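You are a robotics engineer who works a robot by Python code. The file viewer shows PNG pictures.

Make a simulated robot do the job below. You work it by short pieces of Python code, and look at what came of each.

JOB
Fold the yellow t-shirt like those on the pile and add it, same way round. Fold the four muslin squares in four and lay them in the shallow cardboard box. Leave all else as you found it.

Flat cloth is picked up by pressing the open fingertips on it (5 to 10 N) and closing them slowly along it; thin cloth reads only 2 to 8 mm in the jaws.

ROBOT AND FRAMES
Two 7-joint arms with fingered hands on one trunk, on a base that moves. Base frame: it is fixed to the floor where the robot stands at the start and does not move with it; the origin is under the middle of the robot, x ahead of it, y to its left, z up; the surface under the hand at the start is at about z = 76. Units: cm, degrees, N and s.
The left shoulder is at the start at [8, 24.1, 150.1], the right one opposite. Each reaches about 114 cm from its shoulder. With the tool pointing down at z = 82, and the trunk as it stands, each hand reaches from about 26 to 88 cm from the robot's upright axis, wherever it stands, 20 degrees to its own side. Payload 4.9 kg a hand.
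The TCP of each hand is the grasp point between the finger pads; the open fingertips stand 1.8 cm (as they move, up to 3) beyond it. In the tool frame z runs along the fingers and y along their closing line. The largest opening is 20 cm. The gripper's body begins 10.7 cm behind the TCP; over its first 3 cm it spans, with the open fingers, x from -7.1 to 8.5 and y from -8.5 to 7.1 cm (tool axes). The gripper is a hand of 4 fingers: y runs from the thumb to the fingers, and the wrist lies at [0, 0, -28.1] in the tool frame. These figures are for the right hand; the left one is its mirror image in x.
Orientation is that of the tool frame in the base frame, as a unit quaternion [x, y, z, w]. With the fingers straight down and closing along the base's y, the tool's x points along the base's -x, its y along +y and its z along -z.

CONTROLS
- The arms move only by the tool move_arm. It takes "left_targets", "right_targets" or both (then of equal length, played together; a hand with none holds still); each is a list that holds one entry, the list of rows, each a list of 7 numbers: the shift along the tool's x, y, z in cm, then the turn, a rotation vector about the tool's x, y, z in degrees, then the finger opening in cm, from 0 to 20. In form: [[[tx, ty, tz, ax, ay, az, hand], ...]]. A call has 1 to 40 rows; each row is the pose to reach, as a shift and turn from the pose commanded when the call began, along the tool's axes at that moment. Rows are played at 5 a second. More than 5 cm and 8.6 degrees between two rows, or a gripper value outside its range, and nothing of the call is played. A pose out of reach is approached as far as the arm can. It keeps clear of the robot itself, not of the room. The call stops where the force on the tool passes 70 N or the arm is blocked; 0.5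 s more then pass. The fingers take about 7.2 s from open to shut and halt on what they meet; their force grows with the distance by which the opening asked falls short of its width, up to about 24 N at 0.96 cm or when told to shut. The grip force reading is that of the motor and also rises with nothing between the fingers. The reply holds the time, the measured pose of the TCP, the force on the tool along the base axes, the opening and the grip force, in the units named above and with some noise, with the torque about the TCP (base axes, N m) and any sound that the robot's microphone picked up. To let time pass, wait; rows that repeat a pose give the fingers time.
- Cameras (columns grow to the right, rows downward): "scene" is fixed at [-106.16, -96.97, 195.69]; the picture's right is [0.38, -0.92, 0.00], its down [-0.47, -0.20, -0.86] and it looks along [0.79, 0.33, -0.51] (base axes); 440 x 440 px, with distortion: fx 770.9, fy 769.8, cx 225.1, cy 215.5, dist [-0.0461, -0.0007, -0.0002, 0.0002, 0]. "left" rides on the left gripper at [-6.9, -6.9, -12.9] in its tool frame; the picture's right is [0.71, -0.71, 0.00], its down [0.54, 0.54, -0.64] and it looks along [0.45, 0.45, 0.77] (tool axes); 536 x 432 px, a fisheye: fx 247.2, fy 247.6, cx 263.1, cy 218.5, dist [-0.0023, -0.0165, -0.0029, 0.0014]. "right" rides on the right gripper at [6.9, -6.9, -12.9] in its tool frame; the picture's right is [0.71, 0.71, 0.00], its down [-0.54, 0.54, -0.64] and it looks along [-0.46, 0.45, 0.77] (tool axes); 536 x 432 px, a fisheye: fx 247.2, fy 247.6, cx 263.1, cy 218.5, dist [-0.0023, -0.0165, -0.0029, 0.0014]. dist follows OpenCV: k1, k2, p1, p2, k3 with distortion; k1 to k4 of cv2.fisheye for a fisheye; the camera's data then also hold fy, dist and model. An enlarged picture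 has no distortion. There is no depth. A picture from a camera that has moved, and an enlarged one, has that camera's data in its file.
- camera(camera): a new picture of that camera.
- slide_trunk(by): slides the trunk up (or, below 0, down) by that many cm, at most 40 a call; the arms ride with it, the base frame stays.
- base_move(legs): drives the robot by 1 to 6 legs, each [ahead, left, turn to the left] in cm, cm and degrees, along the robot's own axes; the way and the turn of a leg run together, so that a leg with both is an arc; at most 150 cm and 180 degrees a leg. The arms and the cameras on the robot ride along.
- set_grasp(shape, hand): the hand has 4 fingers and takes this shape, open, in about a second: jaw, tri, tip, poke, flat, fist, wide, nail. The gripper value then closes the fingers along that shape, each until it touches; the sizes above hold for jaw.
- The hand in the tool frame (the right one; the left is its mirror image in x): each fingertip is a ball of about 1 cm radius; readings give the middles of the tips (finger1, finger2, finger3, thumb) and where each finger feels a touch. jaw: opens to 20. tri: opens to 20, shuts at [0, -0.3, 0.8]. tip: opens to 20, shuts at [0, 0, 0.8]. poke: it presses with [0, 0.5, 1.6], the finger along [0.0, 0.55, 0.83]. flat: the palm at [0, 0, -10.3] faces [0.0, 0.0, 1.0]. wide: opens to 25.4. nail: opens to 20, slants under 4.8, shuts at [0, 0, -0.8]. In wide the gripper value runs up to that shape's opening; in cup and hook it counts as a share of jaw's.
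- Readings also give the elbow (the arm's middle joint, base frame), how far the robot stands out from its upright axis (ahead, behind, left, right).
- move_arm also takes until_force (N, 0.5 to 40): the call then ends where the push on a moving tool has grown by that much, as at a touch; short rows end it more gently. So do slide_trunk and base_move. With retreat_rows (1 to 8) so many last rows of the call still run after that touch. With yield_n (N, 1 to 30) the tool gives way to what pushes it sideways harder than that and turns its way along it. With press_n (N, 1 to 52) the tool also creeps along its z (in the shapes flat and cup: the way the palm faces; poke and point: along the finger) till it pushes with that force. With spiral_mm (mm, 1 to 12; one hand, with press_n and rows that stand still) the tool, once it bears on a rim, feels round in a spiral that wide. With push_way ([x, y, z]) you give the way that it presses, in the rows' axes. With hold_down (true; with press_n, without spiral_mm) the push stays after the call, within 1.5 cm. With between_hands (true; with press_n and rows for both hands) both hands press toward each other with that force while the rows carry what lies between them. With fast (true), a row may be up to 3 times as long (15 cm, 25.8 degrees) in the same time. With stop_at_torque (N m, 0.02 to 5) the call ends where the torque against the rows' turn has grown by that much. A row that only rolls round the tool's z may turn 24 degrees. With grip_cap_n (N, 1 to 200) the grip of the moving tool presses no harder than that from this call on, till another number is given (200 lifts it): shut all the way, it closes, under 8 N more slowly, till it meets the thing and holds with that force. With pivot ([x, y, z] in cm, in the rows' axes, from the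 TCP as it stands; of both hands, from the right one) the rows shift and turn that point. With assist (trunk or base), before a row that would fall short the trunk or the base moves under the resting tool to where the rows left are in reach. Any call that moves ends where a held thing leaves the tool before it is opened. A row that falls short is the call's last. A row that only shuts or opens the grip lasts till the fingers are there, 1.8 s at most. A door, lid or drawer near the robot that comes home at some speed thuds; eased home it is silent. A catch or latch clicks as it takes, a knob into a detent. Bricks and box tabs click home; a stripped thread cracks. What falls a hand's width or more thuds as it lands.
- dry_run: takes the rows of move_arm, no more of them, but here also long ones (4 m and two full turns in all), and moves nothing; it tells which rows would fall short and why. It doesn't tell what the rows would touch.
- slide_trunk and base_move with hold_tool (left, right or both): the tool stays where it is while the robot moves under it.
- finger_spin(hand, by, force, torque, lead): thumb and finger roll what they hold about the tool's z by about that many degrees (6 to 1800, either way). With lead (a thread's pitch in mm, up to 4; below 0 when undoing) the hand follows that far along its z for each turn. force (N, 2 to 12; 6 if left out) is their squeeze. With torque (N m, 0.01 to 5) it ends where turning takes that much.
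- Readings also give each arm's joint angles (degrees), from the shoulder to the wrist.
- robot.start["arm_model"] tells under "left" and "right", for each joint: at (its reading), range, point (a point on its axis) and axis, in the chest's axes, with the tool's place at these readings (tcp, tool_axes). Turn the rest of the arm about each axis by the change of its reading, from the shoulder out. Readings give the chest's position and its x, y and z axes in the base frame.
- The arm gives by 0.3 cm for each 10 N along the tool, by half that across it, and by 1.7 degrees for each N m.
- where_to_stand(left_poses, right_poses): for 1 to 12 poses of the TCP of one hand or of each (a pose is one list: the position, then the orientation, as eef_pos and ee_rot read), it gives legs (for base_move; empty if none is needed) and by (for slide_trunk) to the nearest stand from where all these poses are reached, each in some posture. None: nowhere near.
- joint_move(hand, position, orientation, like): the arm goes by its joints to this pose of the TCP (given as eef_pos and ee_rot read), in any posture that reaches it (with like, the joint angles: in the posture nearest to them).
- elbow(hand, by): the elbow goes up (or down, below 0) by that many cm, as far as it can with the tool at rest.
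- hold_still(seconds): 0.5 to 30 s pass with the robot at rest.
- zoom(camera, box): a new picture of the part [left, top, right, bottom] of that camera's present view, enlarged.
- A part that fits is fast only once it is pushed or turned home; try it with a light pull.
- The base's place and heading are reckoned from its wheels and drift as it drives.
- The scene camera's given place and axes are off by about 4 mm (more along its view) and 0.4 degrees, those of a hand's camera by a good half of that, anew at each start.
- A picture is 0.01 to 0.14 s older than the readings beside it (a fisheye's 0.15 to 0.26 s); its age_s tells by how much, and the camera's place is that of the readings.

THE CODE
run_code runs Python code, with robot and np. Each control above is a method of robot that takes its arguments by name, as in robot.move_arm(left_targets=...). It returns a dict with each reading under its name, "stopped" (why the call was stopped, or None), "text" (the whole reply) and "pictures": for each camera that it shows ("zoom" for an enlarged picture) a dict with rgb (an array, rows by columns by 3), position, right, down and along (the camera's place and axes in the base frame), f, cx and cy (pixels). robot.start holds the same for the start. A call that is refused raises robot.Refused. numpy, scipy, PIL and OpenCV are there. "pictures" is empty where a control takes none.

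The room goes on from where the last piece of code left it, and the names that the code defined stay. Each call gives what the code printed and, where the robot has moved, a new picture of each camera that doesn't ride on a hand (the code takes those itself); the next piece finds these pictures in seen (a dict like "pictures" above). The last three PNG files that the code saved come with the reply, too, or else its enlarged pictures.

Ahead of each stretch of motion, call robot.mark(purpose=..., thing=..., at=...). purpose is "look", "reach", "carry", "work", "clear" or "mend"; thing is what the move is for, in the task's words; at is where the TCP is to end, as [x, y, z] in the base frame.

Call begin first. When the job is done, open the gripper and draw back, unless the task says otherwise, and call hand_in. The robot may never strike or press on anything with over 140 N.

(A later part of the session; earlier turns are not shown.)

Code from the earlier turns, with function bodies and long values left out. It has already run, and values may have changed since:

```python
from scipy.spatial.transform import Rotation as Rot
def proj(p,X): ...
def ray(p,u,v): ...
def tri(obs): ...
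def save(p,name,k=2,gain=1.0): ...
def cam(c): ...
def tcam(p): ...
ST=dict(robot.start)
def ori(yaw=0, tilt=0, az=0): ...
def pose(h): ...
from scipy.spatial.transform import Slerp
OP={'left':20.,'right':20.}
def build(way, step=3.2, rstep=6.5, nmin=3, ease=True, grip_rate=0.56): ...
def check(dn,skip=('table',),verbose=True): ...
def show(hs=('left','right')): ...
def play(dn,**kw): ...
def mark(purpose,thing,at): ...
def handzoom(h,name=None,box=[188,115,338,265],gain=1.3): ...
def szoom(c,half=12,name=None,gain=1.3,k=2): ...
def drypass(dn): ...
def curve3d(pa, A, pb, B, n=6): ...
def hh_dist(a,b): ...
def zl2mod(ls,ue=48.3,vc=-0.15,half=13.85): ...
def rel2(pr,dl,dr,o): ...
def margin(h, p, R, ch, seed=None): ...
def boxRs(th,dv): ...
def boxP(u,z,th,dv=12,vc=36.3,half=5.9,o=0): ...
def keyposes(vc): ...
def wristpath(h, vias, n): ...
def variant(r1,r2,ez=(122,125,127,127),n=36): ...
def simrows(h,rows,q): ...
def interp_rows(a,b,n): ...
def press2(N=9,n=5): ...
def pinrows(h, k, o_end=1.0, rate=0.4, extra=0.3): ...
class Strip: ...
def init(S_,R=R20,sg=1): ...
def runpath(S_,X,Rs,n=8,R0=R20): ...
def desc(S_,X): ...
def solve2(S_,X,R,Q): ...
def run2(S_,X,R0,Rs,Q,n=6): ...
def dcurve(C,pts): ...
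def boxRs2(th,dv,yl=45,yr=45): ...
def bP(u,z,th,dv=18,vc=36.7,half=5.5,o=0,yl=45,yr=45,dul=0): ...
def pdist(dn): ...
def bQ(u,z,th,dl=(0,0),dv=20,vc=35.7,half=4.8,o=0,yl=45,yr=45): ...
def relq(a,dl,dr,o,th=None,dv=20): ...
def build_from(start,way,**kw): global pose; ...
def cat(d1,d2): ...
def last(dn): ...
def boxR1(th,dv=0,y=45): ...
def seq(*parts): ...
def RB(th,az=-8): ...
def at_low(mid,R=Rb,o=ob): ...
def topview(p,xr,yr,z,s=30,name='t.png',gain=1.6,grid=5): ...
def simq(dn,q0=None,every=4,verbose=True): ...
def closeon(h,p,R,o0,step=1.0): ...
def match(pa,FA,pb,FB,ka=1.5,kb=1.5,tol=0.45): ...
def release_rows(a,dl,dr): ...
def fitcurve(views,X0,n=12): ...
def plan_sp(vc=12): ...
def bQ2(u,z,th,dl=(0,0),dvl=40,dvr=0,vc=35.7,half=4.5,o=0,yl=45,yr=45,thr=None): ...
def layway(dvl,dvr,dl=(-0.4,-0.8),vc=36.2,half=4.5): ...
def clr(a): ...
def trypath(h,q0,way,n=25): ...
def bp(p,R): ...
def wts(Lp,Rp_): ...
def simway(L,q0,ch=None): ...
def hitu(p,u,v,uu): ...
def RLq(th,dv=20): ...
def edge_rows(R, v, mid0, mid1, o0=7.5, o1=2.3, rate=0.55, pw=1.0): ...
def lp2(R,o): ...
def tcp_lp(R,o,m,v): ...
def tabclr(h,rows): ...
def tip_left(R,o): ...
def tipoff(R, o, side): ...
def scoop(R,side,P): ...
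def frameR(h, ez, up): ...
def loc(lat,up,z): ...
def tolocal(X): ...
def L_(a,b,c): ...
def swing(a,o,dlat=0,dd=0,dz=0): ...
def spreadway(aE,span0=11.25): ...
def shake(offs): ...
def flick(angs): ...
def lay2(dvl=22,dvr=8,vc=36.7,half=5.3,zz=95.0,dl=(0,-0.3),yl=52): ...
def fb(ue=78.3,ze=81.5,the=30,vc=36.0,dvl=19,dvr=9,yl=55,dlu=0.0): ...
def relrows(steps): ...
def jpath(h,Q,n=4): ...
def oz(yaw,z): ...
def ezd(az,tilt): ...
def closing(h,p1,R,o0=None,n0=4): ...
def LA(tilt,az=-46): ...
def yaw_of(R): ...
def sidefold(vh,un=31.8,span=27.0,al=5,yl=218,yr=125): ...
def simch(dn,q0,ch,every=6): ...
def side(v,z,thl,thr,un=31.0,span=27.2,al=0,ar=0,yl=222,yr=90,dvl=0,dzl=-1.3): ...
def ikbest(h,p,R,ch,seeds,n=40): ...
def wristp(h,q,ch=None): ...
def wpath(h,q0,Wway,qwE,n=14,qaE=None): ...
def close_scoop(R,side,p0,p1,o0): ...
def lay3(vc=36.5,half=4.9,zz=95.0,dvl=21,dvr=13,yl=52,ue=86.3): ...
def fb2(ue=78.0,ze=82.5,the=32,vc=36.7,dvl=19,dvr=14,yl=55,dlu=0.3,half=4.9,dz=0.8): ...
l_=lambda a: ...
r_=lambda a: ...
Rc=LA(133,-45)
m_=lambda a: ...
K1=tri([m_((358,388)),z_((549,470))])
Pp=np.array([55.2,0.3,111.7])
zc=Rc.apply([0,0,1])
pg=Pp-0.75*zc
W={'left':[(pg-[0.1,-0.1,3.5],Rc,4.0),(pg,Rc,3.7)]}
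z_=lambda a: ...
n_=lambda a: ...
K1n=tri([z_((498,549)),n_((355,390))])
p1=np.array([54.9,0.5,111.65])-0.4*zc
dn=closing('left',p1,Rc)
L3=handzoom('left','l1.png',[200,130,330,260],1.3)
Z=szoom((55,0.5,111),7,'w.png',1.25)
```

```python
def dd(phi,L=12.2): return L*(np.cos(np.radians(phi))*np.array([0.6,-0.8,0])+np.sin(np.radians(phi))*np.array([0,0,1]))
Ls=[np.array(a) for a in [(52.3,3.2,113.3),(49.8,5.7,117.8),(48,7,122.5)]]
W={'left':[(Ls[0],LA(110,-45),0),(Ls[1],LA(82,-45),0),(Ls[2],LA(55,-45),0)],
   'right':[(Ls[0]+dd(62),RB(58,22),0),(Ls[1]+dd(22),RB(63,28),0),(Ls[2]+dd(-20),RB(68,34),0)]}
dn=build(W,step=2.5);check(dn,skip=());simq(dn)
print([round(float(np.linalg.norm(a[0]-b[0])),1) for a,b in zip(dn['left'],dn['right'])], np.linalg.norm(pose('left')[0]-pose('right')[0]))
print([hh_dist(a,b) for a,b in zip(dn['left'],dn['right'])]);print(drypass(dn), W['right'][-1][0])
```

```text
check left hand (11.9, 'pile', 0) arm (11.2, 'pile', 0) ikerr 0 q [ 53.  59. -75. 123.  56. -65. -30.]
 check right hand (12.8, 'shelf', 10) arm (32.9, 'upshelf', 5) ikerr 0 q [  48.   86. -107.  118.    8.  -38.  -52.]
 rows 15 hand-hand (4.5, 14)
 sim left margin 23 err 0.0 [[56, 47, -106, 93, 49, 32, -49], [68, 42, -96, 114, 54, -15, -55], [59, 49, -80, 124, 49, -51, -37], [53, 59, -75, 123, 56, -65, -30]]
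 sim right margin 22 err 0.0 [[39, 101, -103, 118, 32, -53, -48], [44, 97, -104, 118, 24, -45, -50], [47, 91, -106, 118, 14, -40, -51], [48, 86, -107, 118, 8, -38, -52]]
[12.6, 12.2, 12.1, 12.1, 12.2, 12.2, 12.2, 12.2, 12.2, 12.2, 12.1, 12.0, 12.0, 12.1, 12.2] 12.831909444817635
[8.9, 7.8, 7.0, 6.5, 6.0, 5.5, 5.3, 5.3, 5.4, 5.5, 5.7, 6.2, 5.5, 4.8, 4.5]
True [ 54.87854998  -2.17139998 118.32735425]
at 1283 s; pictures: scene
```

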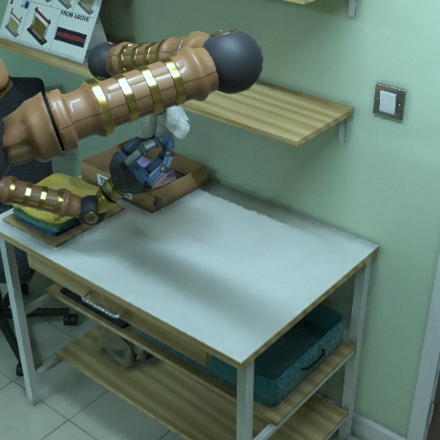

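```python
W={'left':[(Ls[0],LA(110,-45),0),(Ls[1],LA(84,-45),0),(Ls[2],LA(60,-45),0)],
   'right':[(Ls[0]+dd(66,11.8),RB(56,22),0),(Ls[1]+dd(32,11.4),RB(58,28),0),(Ls[2]+dd(0,11.2),RB(60,34),0)]}
dn=build(W,step=2.5);check(dn,skip=())
pe,Re,_=dn['right'][-1];ze=Re.apply([0,0,1]);pl,Rl,_=dn['left'][-1]
d2=build_from(last(dn),{'left':[(pl,Rl,0),(pl,Rl,0)],'right':[(pe+[0,-0.8,0],Re,4.0),(pe+[0,-2,0]-1.0*ze,Re,6.5)]})
full=cat(dn,d2);print([hh_dist(a,b) for a,b in zip(full['left'],full['right'])]);print(len(full['left']))
if drypass(full):
    mark('work','white muslin square (hand it over by one corner)',pl)
    play(full);show()
    Lp=tcam(cam('left'));save(Lp,'l.png',2,1.1)
    Rp=tcam(cam('right'));save(Rp,'r.png',2,1.1)
    Z=szoom((50,3,108),22,'w.png',1.2)
```

```text
check left hand (11.9, 'pile', 0) arm (11.2, 'pile', 0) ikerr 0 q [ 56.  56. -77. 125.  53. -60. -32.]
 check right hand (14.6, 'shelf', 10) arm (32.2, 'upshelf', 8) ikerr 0 q [  45.   99. -105.  118.   28.  -37.  -56.]
 rows 14 hand-hand (4.6, 8)
[8.9, 7.9, 7.0, 6.3, 5.8, 5.3, 4.9, 4.7, 4.6, 4.7, 5.0, 5.3, 5.6, 5.4, 5.3, 5.3, 5.4, 5.4, 5.4, 5.5, 5.6, 5.6, 5.7, 5.9, 6.0, 6.3, 6.4, 6.5]
28
 left: p[ 47.98   6.99 122.57] z[ 0.61 -0.61 -0.5 ] y[-0.25 -0.75  0.61] open 1.71 grip 23.8 F[-0.8  2.   0.2] elbow[  7.  54. 119.] q[ 57  56 -77 125  53 -59 -31]
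 right: p[ 53.9   -4.37 123.  ] z[ 0.72  0.47 -0.5 ] y[-0.68  0.39 -0.62] open 6.36 grip 0.1 F[ 2.6 -2.1  3.2] elbow[ 17. -54. 149.] q[  48  100 -104  121   28  -38  -57]
 t 1289.8 stopped None
at 1293 s; pictures: scene, l.png, r.png, w.png
```

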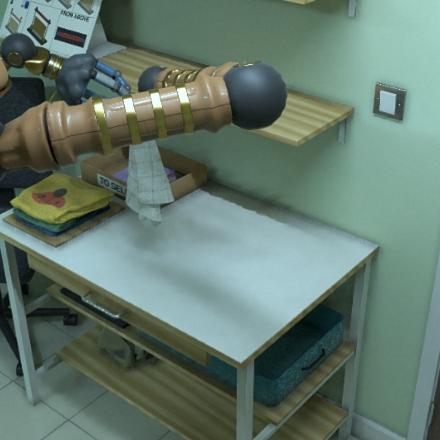

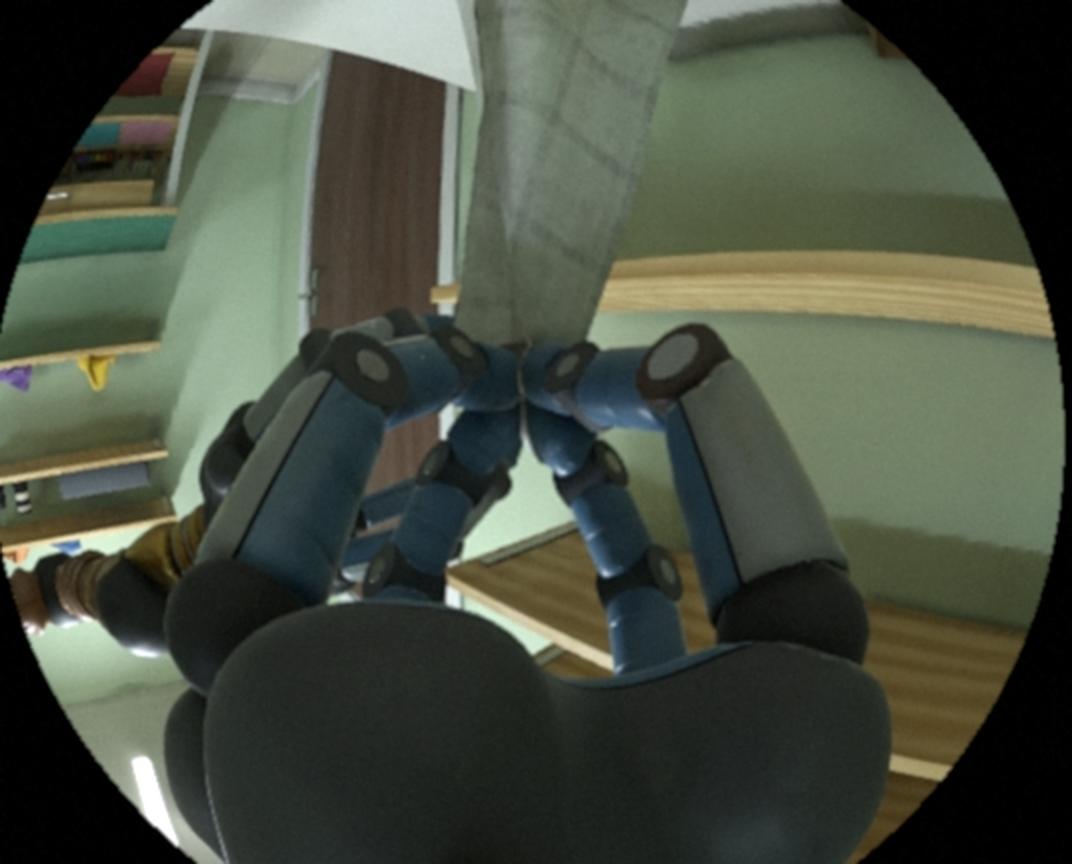

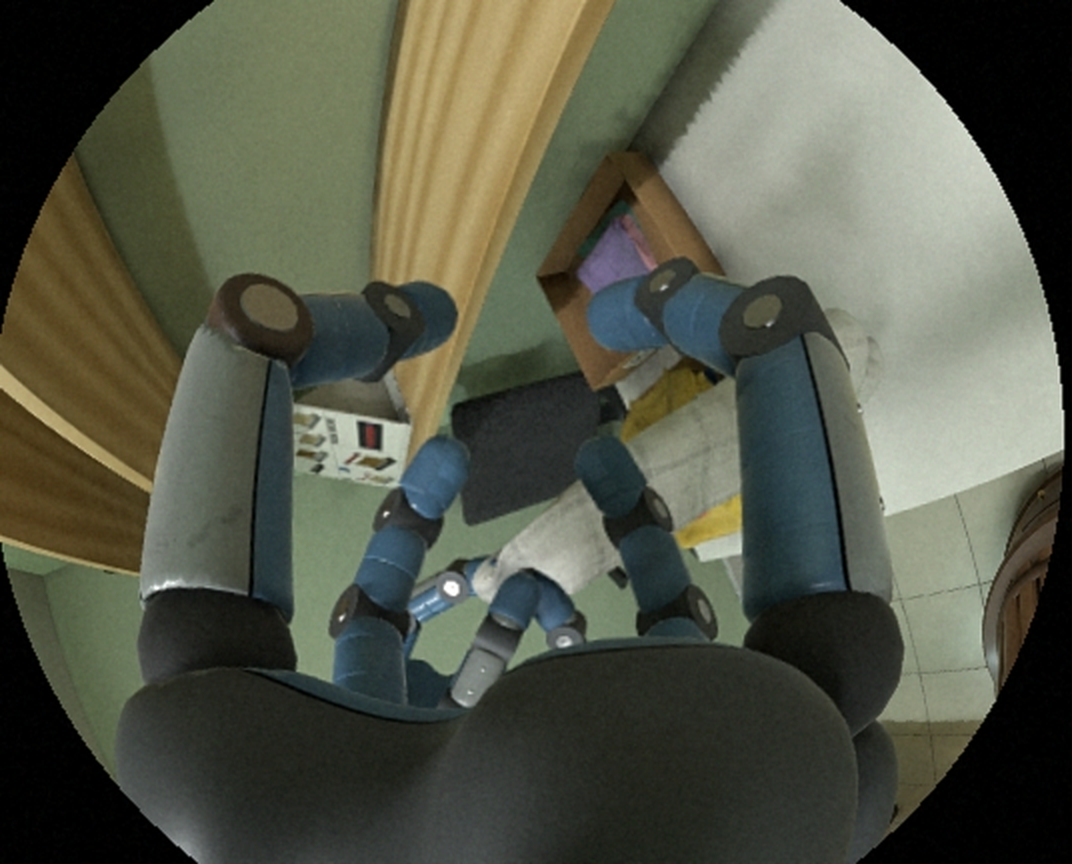

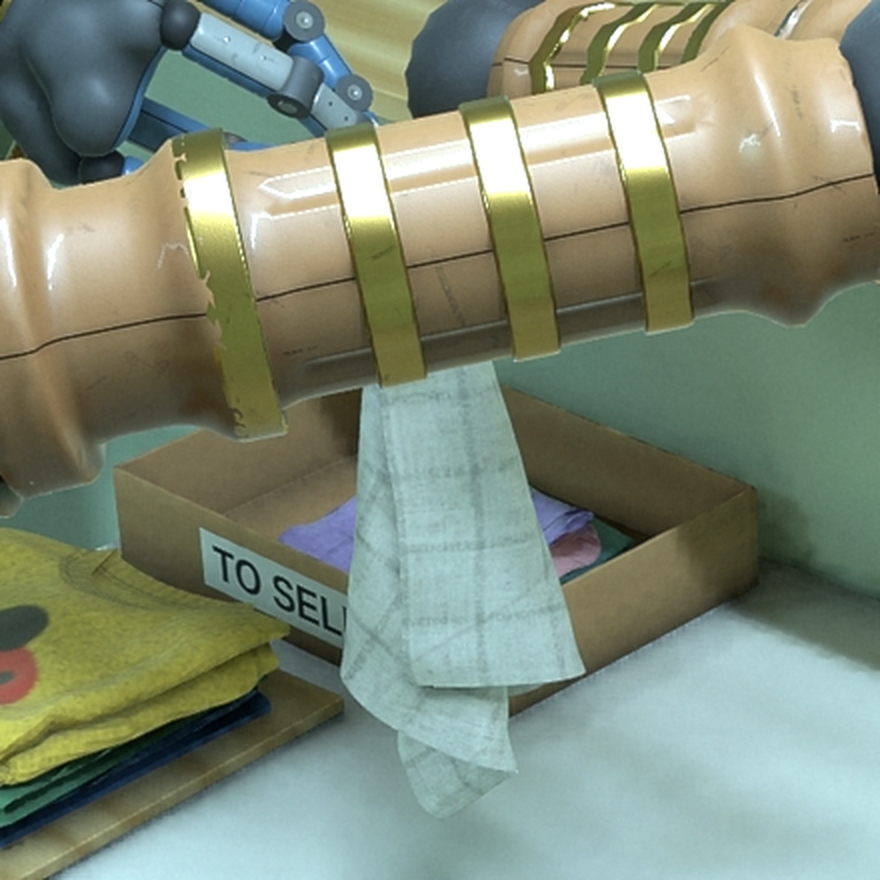

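```python
R1=handzoom('right','r1.png',[205,215,335,345],1.1)
L1=handzoom('left','l1.png',[150,0,390,240],1.3)
Z=szoom((49,6,96),13,'w.png',1.25)
```

```text
at 1293 s; pictures: r1.png, l1.png, w.png
```

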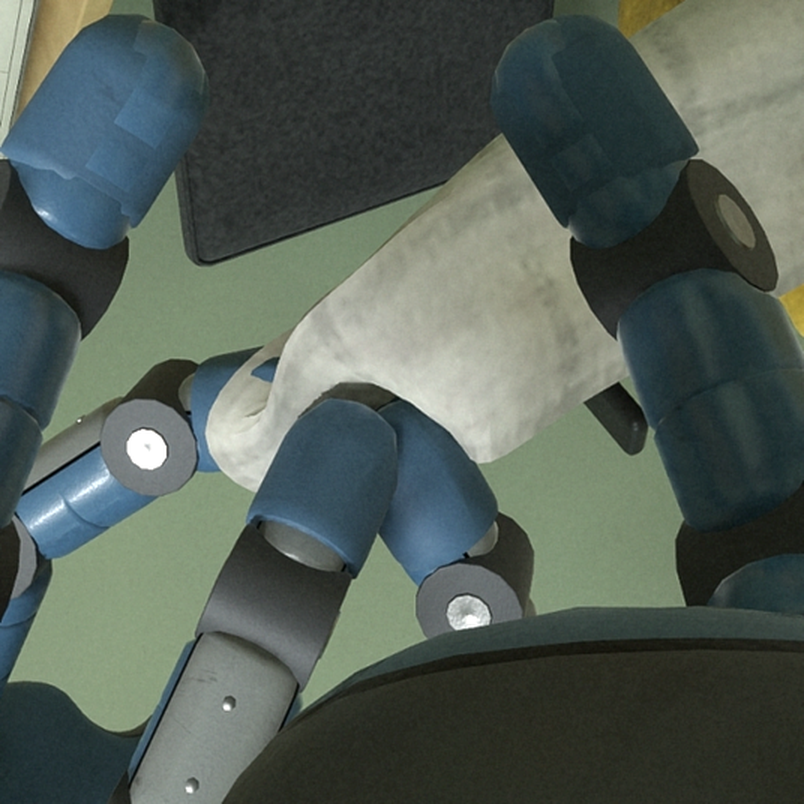

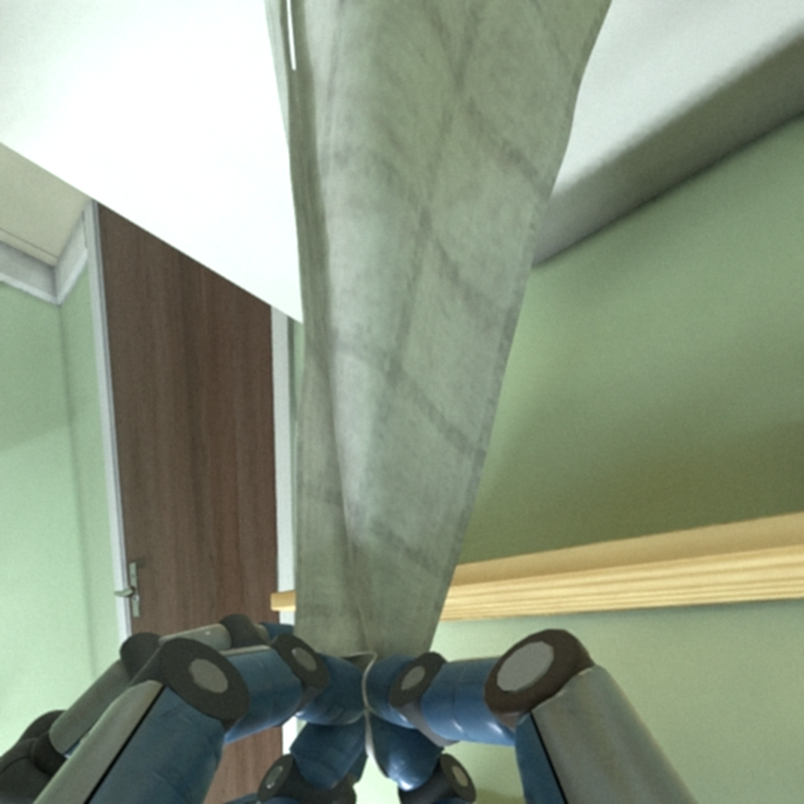

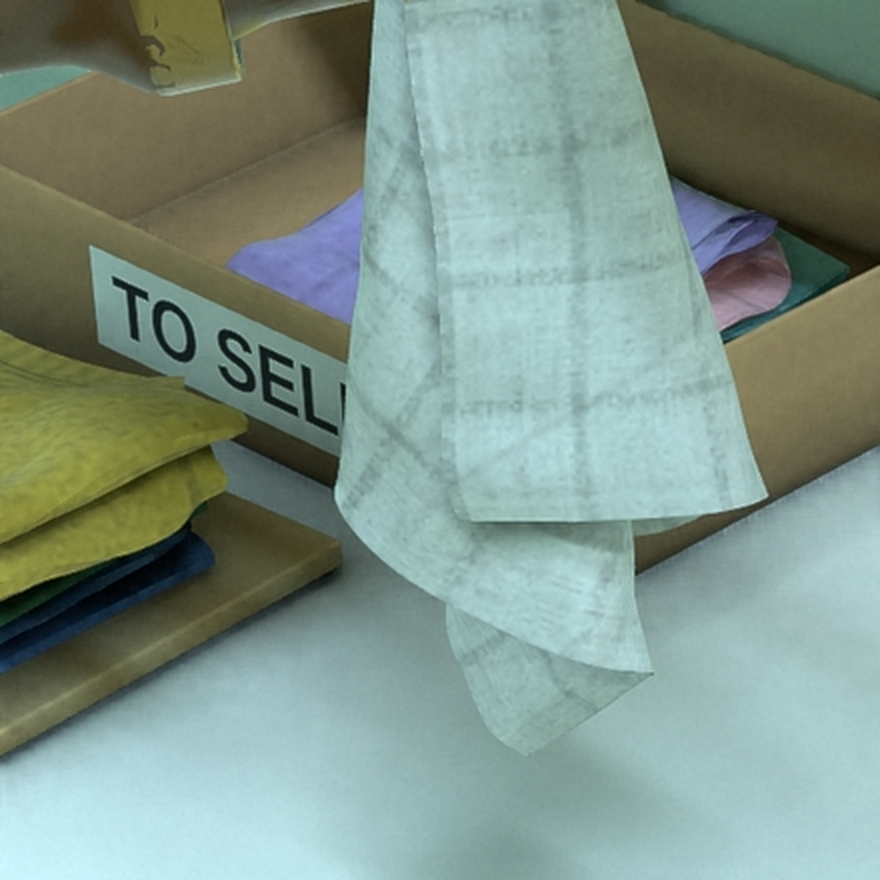

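```python
Rr=frameR('right',ezd(50,92),(0,0,1));print(yaw_of(Rr),yaw_of(pose('right')[1]))
R0=pose('right')[1];sl=Slerp([0,1],Rot.concatenate([R0,Rr]))
W={'left':[((48,7,123.5),ori(125,48,-42),0),((48,7,124),ori(70,42,-36),0),((48,7,124),ori(15,42,-30),0)],
   'right':[((48,-13,117),sl(0.33),5),((41,-14,106),sl(0.67),4),((37,-11,98),Rr,3.6)]}
dn=build(W,rstep=7.5);check(dn,skip=());simq(dn);print(drypass(dn))
```

```text
(5.0, 92.0, 50.0) (78.7, 59.9, 33.3)
 check left hand (20.4, 'upshelf', 18) arm (33.0, 'upshelf', 12) ikerr 0 q [  46.  108.  -99.  123.   62.  -47. -162.]
 check right hand (10.4, 'table', 24) arm (20.9, 'table', 24) ikerr 0 q [  82.   56. -132.  106.   38.   25.  -41.]
 rows 25 hand-hand (7.0, 0)
 sim left margin 10 err 0.0 [[55, 67, -80, 123, 58, -58, -50], [53, 78, -83, 122, 61, -59, -70], [51, 87, -87, 121, 64, -56, -94], [49, 95, -90, 121, 66, -54, -117], [48, 101, -94, 122, 65, -51, -140], [47, 108, -99, 122, 63, -47, -160], [46, 108, -99, 123, 62, -47, -162]]
 sim right margin 15 err 0.0 [[58, 93, -105, 122, 28, -27, -55], [67, 86, -108, 123, 29, -17, -53], [74, 76, -113, 121, 30, -8, -51], [79, 68, -121, 117, 32, 4, -50], [81, 63, -127, 112, 34, 15, -46], [82, 56, -132, 107, 37, 24, -42], [82, 56, -132, 106, 38, 25, -41]]
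True
at 1293 s; pictures: scene
```

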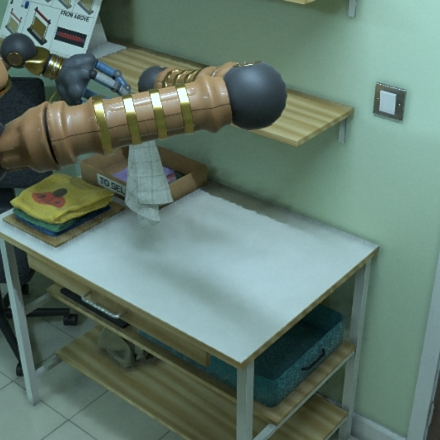

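```python
W['left']=[((48,7,123.5),ori(128,52,-42),0),((48,7,124),ori(75,48,-36),0),((48,7,124),ori(22,48,-30),0)]
dn=build(W,rstep=7.3);check(dn,skip=())
if drypass(dn):
    mark('reach','second corner of the white muslin square',(37,-11,98))
    play(dn);show();robot.hold_still(seconds=0.8)
    Lp=tcam(cam('left'));save(Lp,'l.png',2,1.1)
    Rp=tcam(cam('right'));save(Rp,'r.png',2,1.1)
    Z=szoom((48,6,104),23,'w.png',1.2)
```

```text
check left hand (21.0, 'shelf', 0) arm (34.6, 'upshelf', 9) ikerr 0 q [  48.  109. -102.  126.   50.  -42. -144.]
 check right hand (10.4, 'table', 24) arm (20.9, 'table', 24) ikerr 0 q [  82.   56. -132.  106.   38.   25.  -41.]
 rows 25 hand-hand (7.0, 0)
 left: p[ 47.96   6.95 123.99] z[ 0.64 -0.37 -0.67] y[-0.15  0.8  -0.58] open 1.68 grip 24.5 F[-2.1  2.2  0.5] elbow[ 15.  54. 157.] q[  49  109 -102  126   50  -42 -145]
 right: p[ 37.04 -10.91  98.06] z[0.64 0.77 0.04] y[-0.56  0.43  0.71] open 3.54 grip 0.0 F[ 3.  -2.1  3.1] elbow[ -8. -59. 115.] q[  82   56 -132  107   37   24  -41]
 t 1299.0 stopped None
at 1303 s; pictures: scene, l.png, r.png, w.png
```

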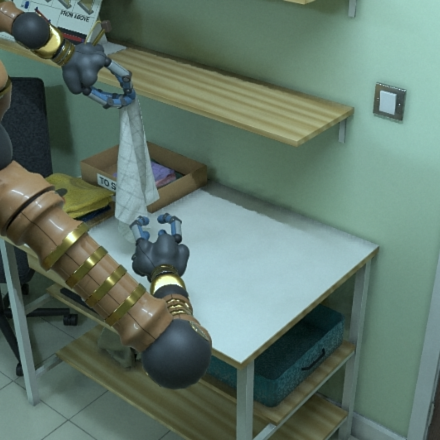

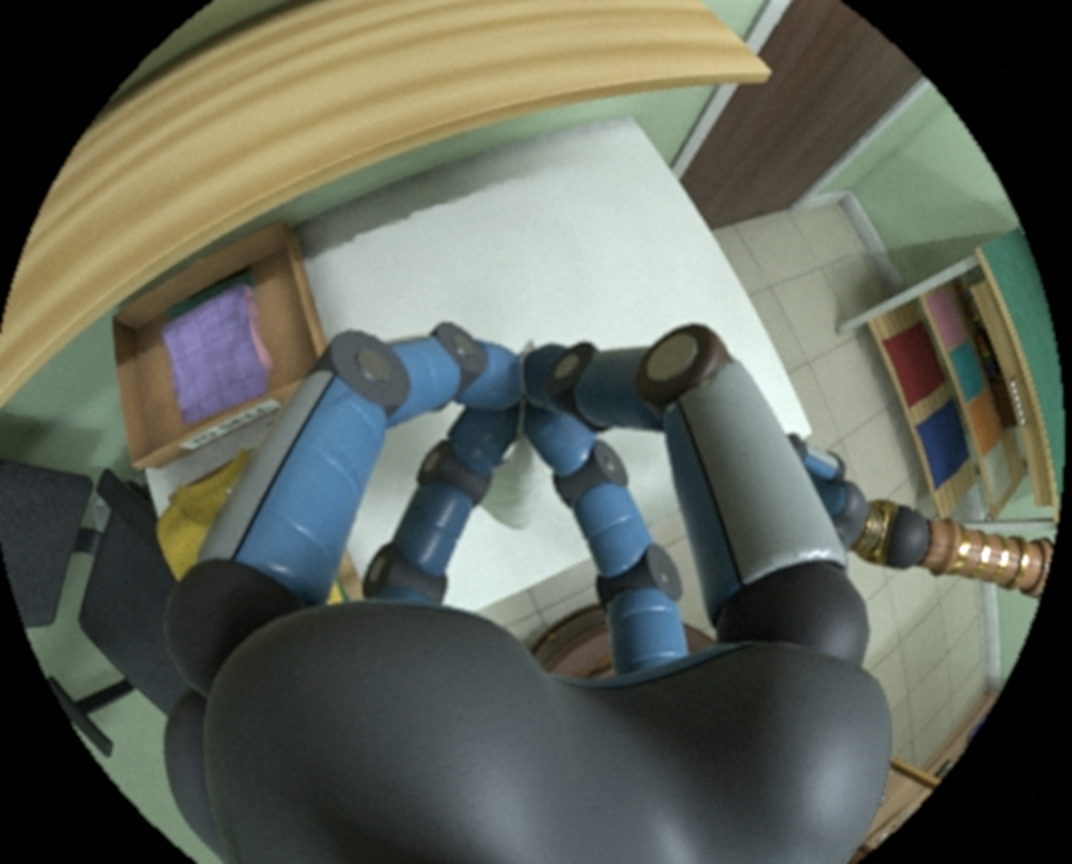

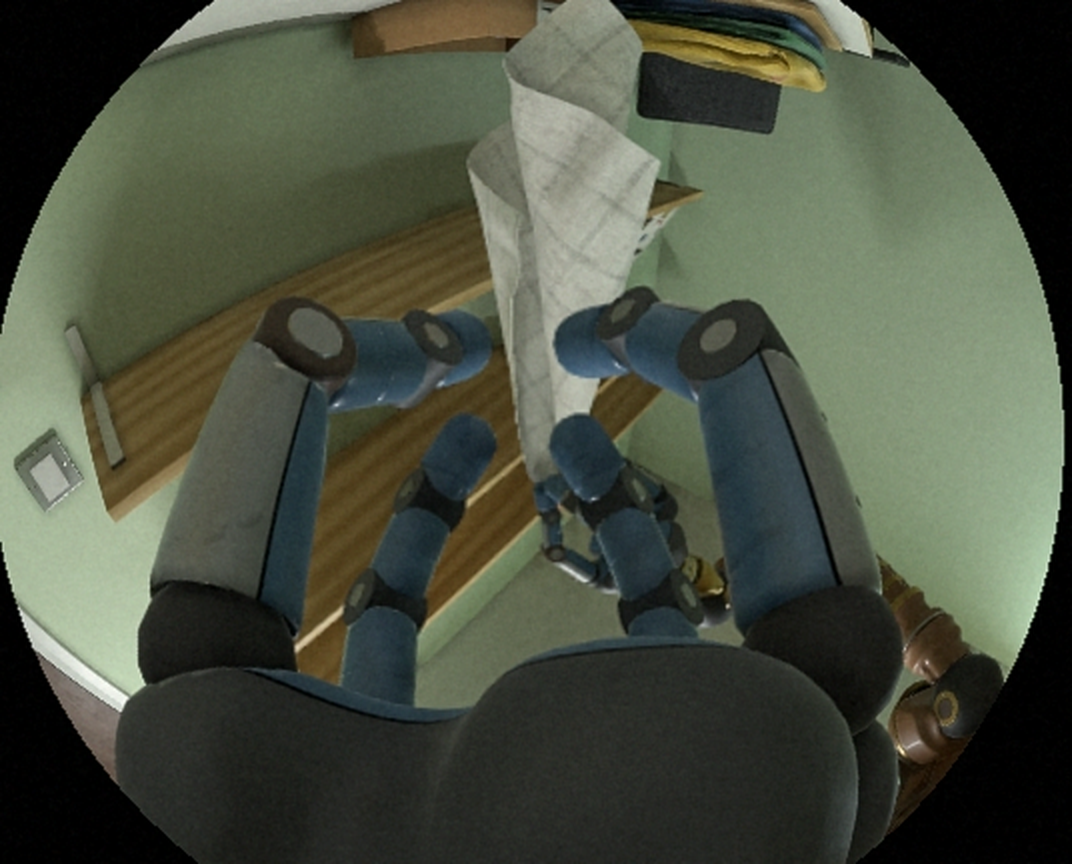

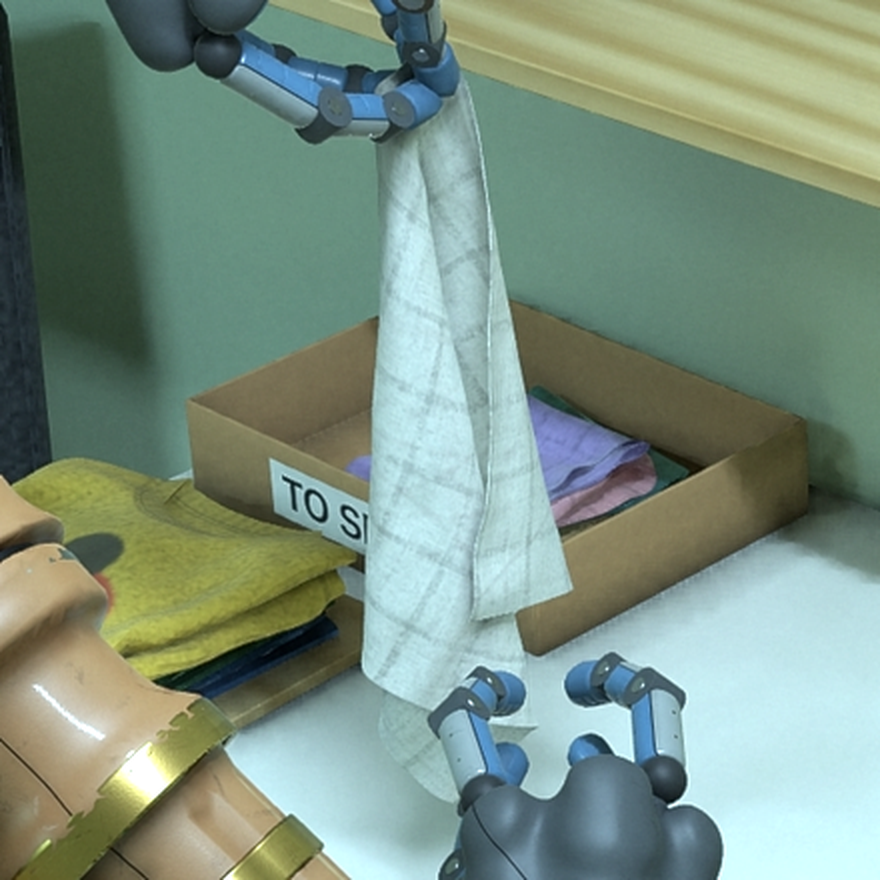

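```python
R1=handzoom('right','r1.png',[180,0,380,200],1.15)
L1=handzoom('left','l1.png',[200,160,320,280],1.15)
Z=szoom((48,6,118),9,'w.png',1.2)
```

```text
at 1305 s; pictures: r1.png, l1.png, w.png
```

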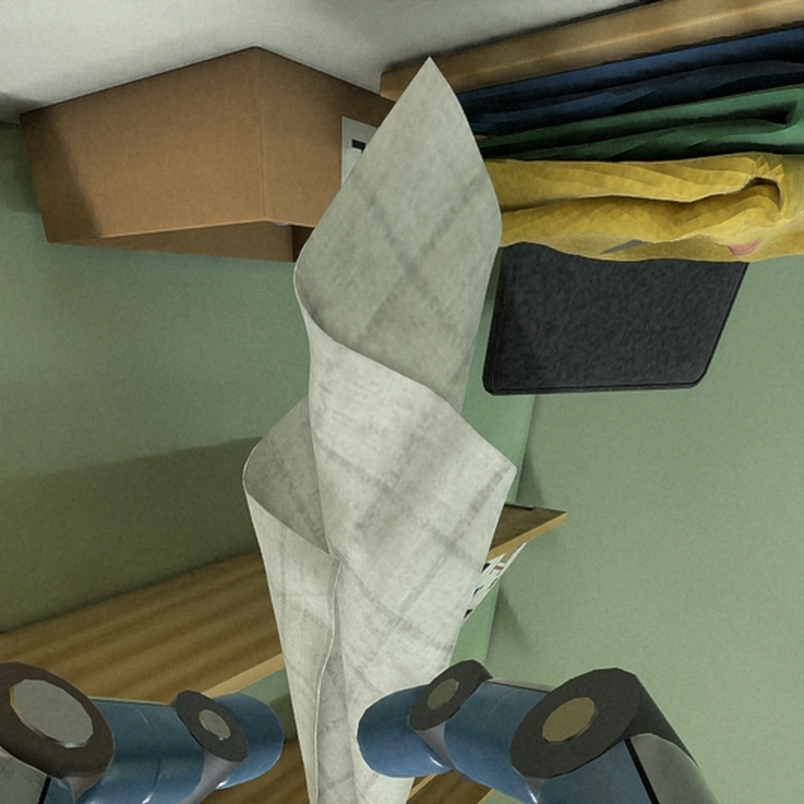

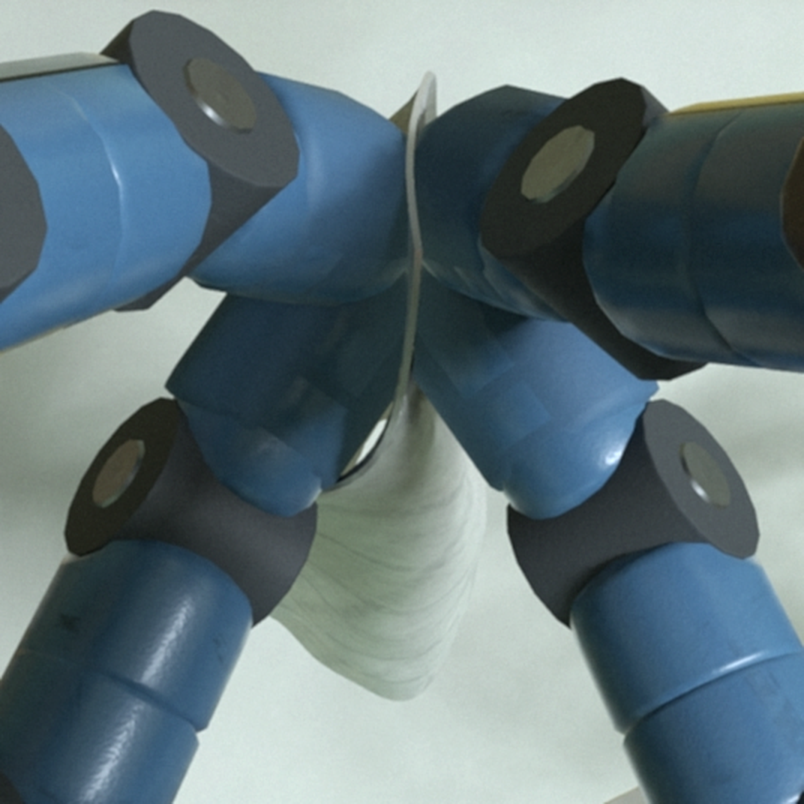

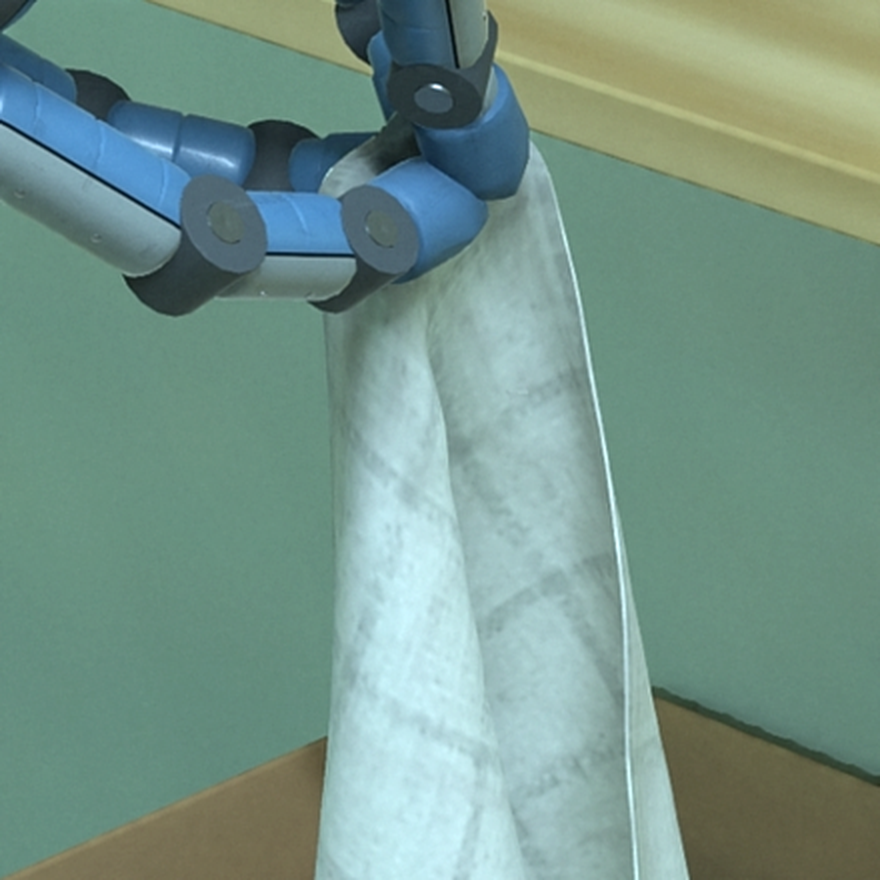

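```python
Z2=szoom((48,6,95),12,'w2.png',1.2)
R2=handzoom('right','r2.png',[215,150,335,270],1.15)
```

```text
at 1305 s; pictures: w2.png, r2.png
```

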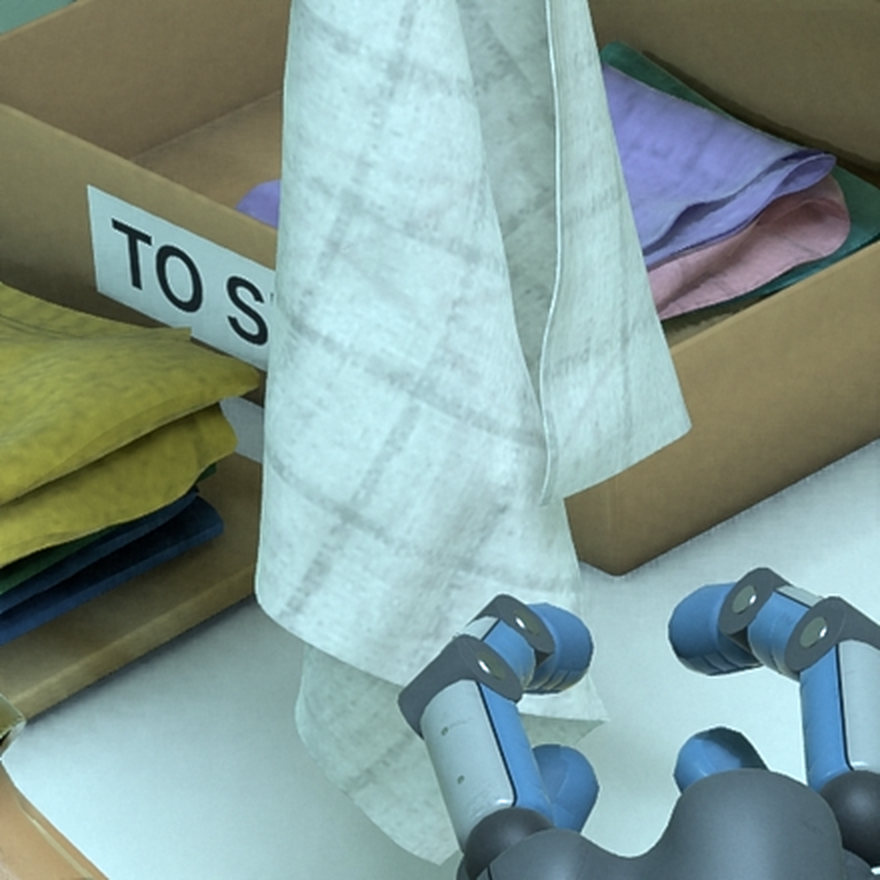

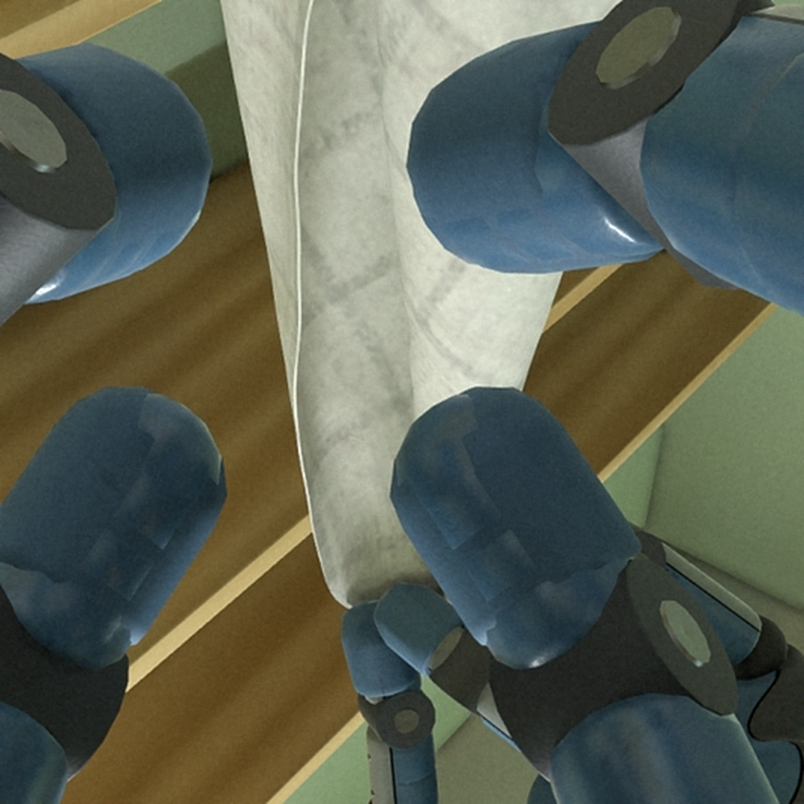

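```python
z_=lambda a:(Z2,a[0]/2,a[1]/2);r_=lambda a:(R1,a[0]/1.5,a[1]/1.5)
print('B',tri([z_((543,505)),r_((333,558))]), 'dirs',ray(*z_((543,505)))[1].round(2),ray(*r_((333,558)))[1].round(2))
print('bottom hem');curve3d(Z2,np.array([(543,505),(565,497),(690,430)])/2,R1,np.array([(333,558),(290,530),(255,502),(244,478),(250,455),(275,425),(308,395)])/1.5,5)
print('side hem');curve3d(Z2,np.array([(543,505),(549,465),(541,390),(556,280),(556,130)])/2,R1,np.array([(333,558),(338,570),(333,630),(318,690),(314,804)])/1.5,6)
print('body hem');curve3d(R1,np.array([(295,265),(300,300),(330,335),(430,385),(517,470)])/1.5,Z2,np.array([(607,720),(520,715),(400,685),(300,640),(257,598)])/2,6)
print('D',tri([z_((440,865)),r_((430,57))]))
```

```text
B (array([46.51,  1.05, 95.61]), [0.06, 0.06]) dirs [ 0.61  0.62 -0.5 ] [0.6  0.75 0.28]
bottom hem
[272. 252.] 2 (array([46.62,  1.08, 95.56]), [0.01, 0.01])
[290. 244.] 22 (array([48.34,  1.33, 95.21]), [0.01, 0.01])
[309. 235.] 119 (array([53.99,  5.56, 91.76]), [0.01, 0.01])
[327. 225.] 100 (array([54.35,  4.46, 92.62]), [0.02, 0.02])
[345. 215.] 79 (array([54.26,  3.2 , 93.73]), [0.21, 0.21])
side hem
[272. 252.] 30 (array([44.97, -0.61, 96.93]), [0.01, 0.01])
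[273. 215.] 53 (array([45.52, -0.32, 98.85]), [0.01, 0.01])
[273. 178.] 65 (array([ 46.51,   0.52, 100.39]), [0.01, 0.01])
[278. 140.] 93 (array([4.6600e+01, 5.0000e-02, 1.0275e+02]), [0.01, 0.01])
[278. 103.] 117 (array([ 46.56,  -0.16, 105.07]), [0.01, 0.01])
[278.  65.] 140 (array([ 46.43,  -0.45, 107.42]), [0.01, 0.01])
body hem
[197. 177.] 5 (array([50.28,  3.31, 86.17]), [0.01, 0.01])
[212. 214.] 15 (array([48.06,  2.05, 87.78]), [0.01, 0.01])
[247. 237.] 43 (array([46.09,  2.76, 88.73]), [0.02, 0.02])
[284. 255.] 77 (array([44.46,  4.31, 89.59]), [0.01, 0.01])
[315. 284.] 109 (array([42.82,  5.42, 90.94]), [0.01, 0.01])
[345. 313.] 149 (array([41.55,  7.27, 92.62]), [0.16, 0.16])
D (array([47.43,  7.14, 81.12]), [0.15, 0.15])
at 1305 s; pictures: none, as the robot has not moved
```

```python
Rr=frameR('right',ezd(20,88),(0,0,1));zr=Rr.apply([0,0,1])
Pp=np.array([48.35,0.9,97.2]);pg=Pp-0.75*zr
W={'right':[((39,-5.5,97.6),frameR('right',ezd(32,90),(0,0,1)),3.6),(pg-5.5*zr,Rr,3.6)]}
dn=build(W,step=2.5);check(dn,skip=());simq(dn)
if drypass(dn):
    mark('reach','second corner of the white muslin square',pg-5.5*zr)
    play(dn);show(['right'])
    R2=handzoom('right','r1.png',[170,50,370,250],1.15)
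    Z3=szoom((47,2,97),9,'w.png',1.2)
    print(proj(R2,[(46.5,1.05,95.6),Pp])*1.5)
```

```text
check right hand (10.5, 'table', 0) arm (21.3, 'table', 0) ikerr 17.0 q [ 106.   20. -141.  110.  -61.  -20.   29.]
 rows 8 hand-hand (20.4, 7)
 sim right margin 1 err 17.0 [[106, 30, -139, 112, 39, 2, -65], [106, 20, -141, 110, -61, -20, 29]]
 right: p[42.43 -1.15 97.4 ] z[ 0.94  0.34 -0.04] y[-0.22  0.67  0.71] open 3.54 grip 0.1 F[ 1.3 -5.   3.1] elbow[ -5. -46. 105.] q[  71   37 -129  110  115   42 -130]
 t 1308.7 stopped None
[[397.00690147 485.5337241 ]
 [366.09712199 516.17381709]]
at 1309 s; pictures: scene, r1.png, w.png
```

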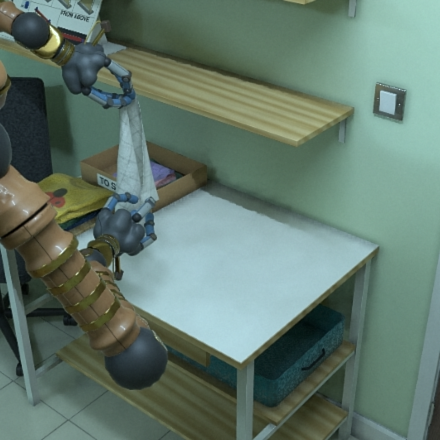

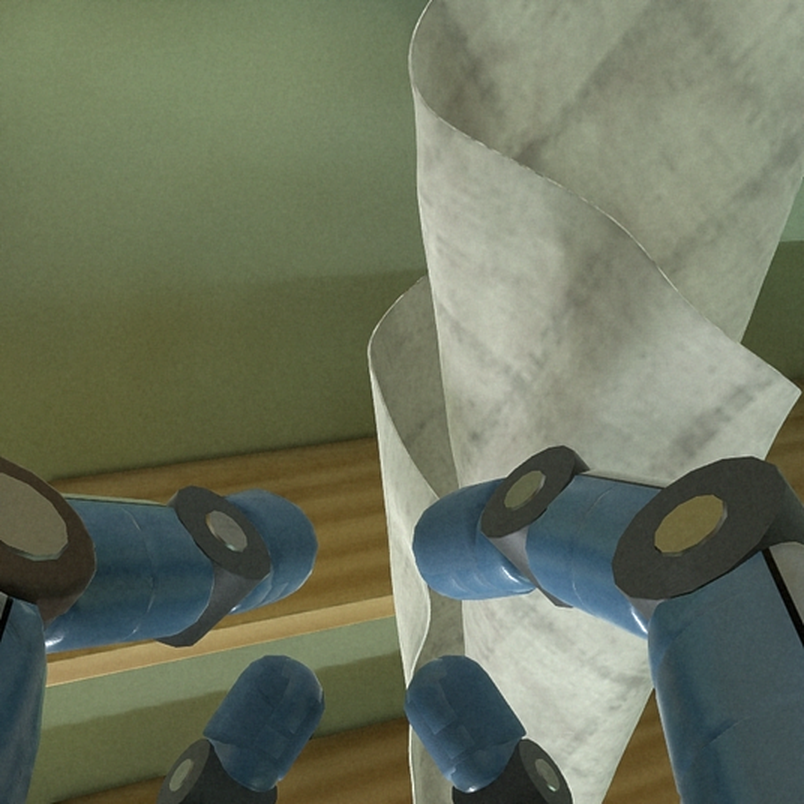

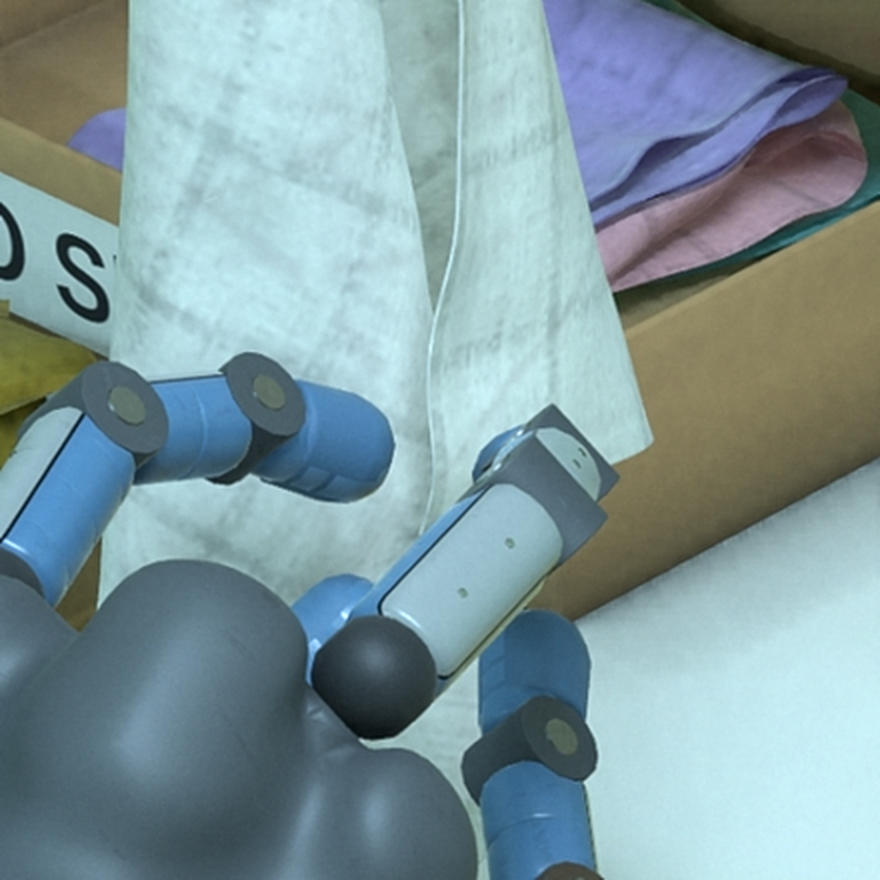

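```python
show();print(OP)
R2=handzoom('right','r1.png',[235,115,335,215],1.15)
Z3=szoom((47,2,97),9,'w.png',1.2)
print(proj(R2,[(46.5,1.05,95.6),Pp])*1.5, proj(Z3,[(46.5,1.05,95.6),Pp])*2)
print(proj(Z3,pose('right')[0]+pose('right')[1].apply(np.array(ST['right_fingertips'])))*2)
```

```text
left: p[ 47.96   7.03 123.97] z[ 0.64 -0.37 -0.67] y[-0.15  0.8  -0.58] open 1.68 grip 24.5 F[-2.   2.   1.3] elbow[ 15.  54. 157.] q[  49  109 -102  126   50  -42 -145]
 right: p[42.43 -1.15 97.4 ] z[ 0.94  0.34 -0.04] y[-0.22  0.67  0.71] open 3.54 grip 0.1 F[ 1.3 -5.   3.1] elbow[ -5. -46. 105.] q[  71   37 -129  110  115   42 -130]
 t 1308.7 stopped None
{'left': 0.0, 'right': 3.6}
[[288.17828017 343.88494252]
 [215.1865848  416.2397885 ]] [[464.36033667 531.7428848 ]
 [527.81674775 431.78456483]]
[[329.04356304 620.92266361]
 [322.30916048 450.21628361]
 [500.48260536 478.63419399]
 [506.49326248 650.07840291]]
at 1309 s; pictures: r1.png, w.png
```

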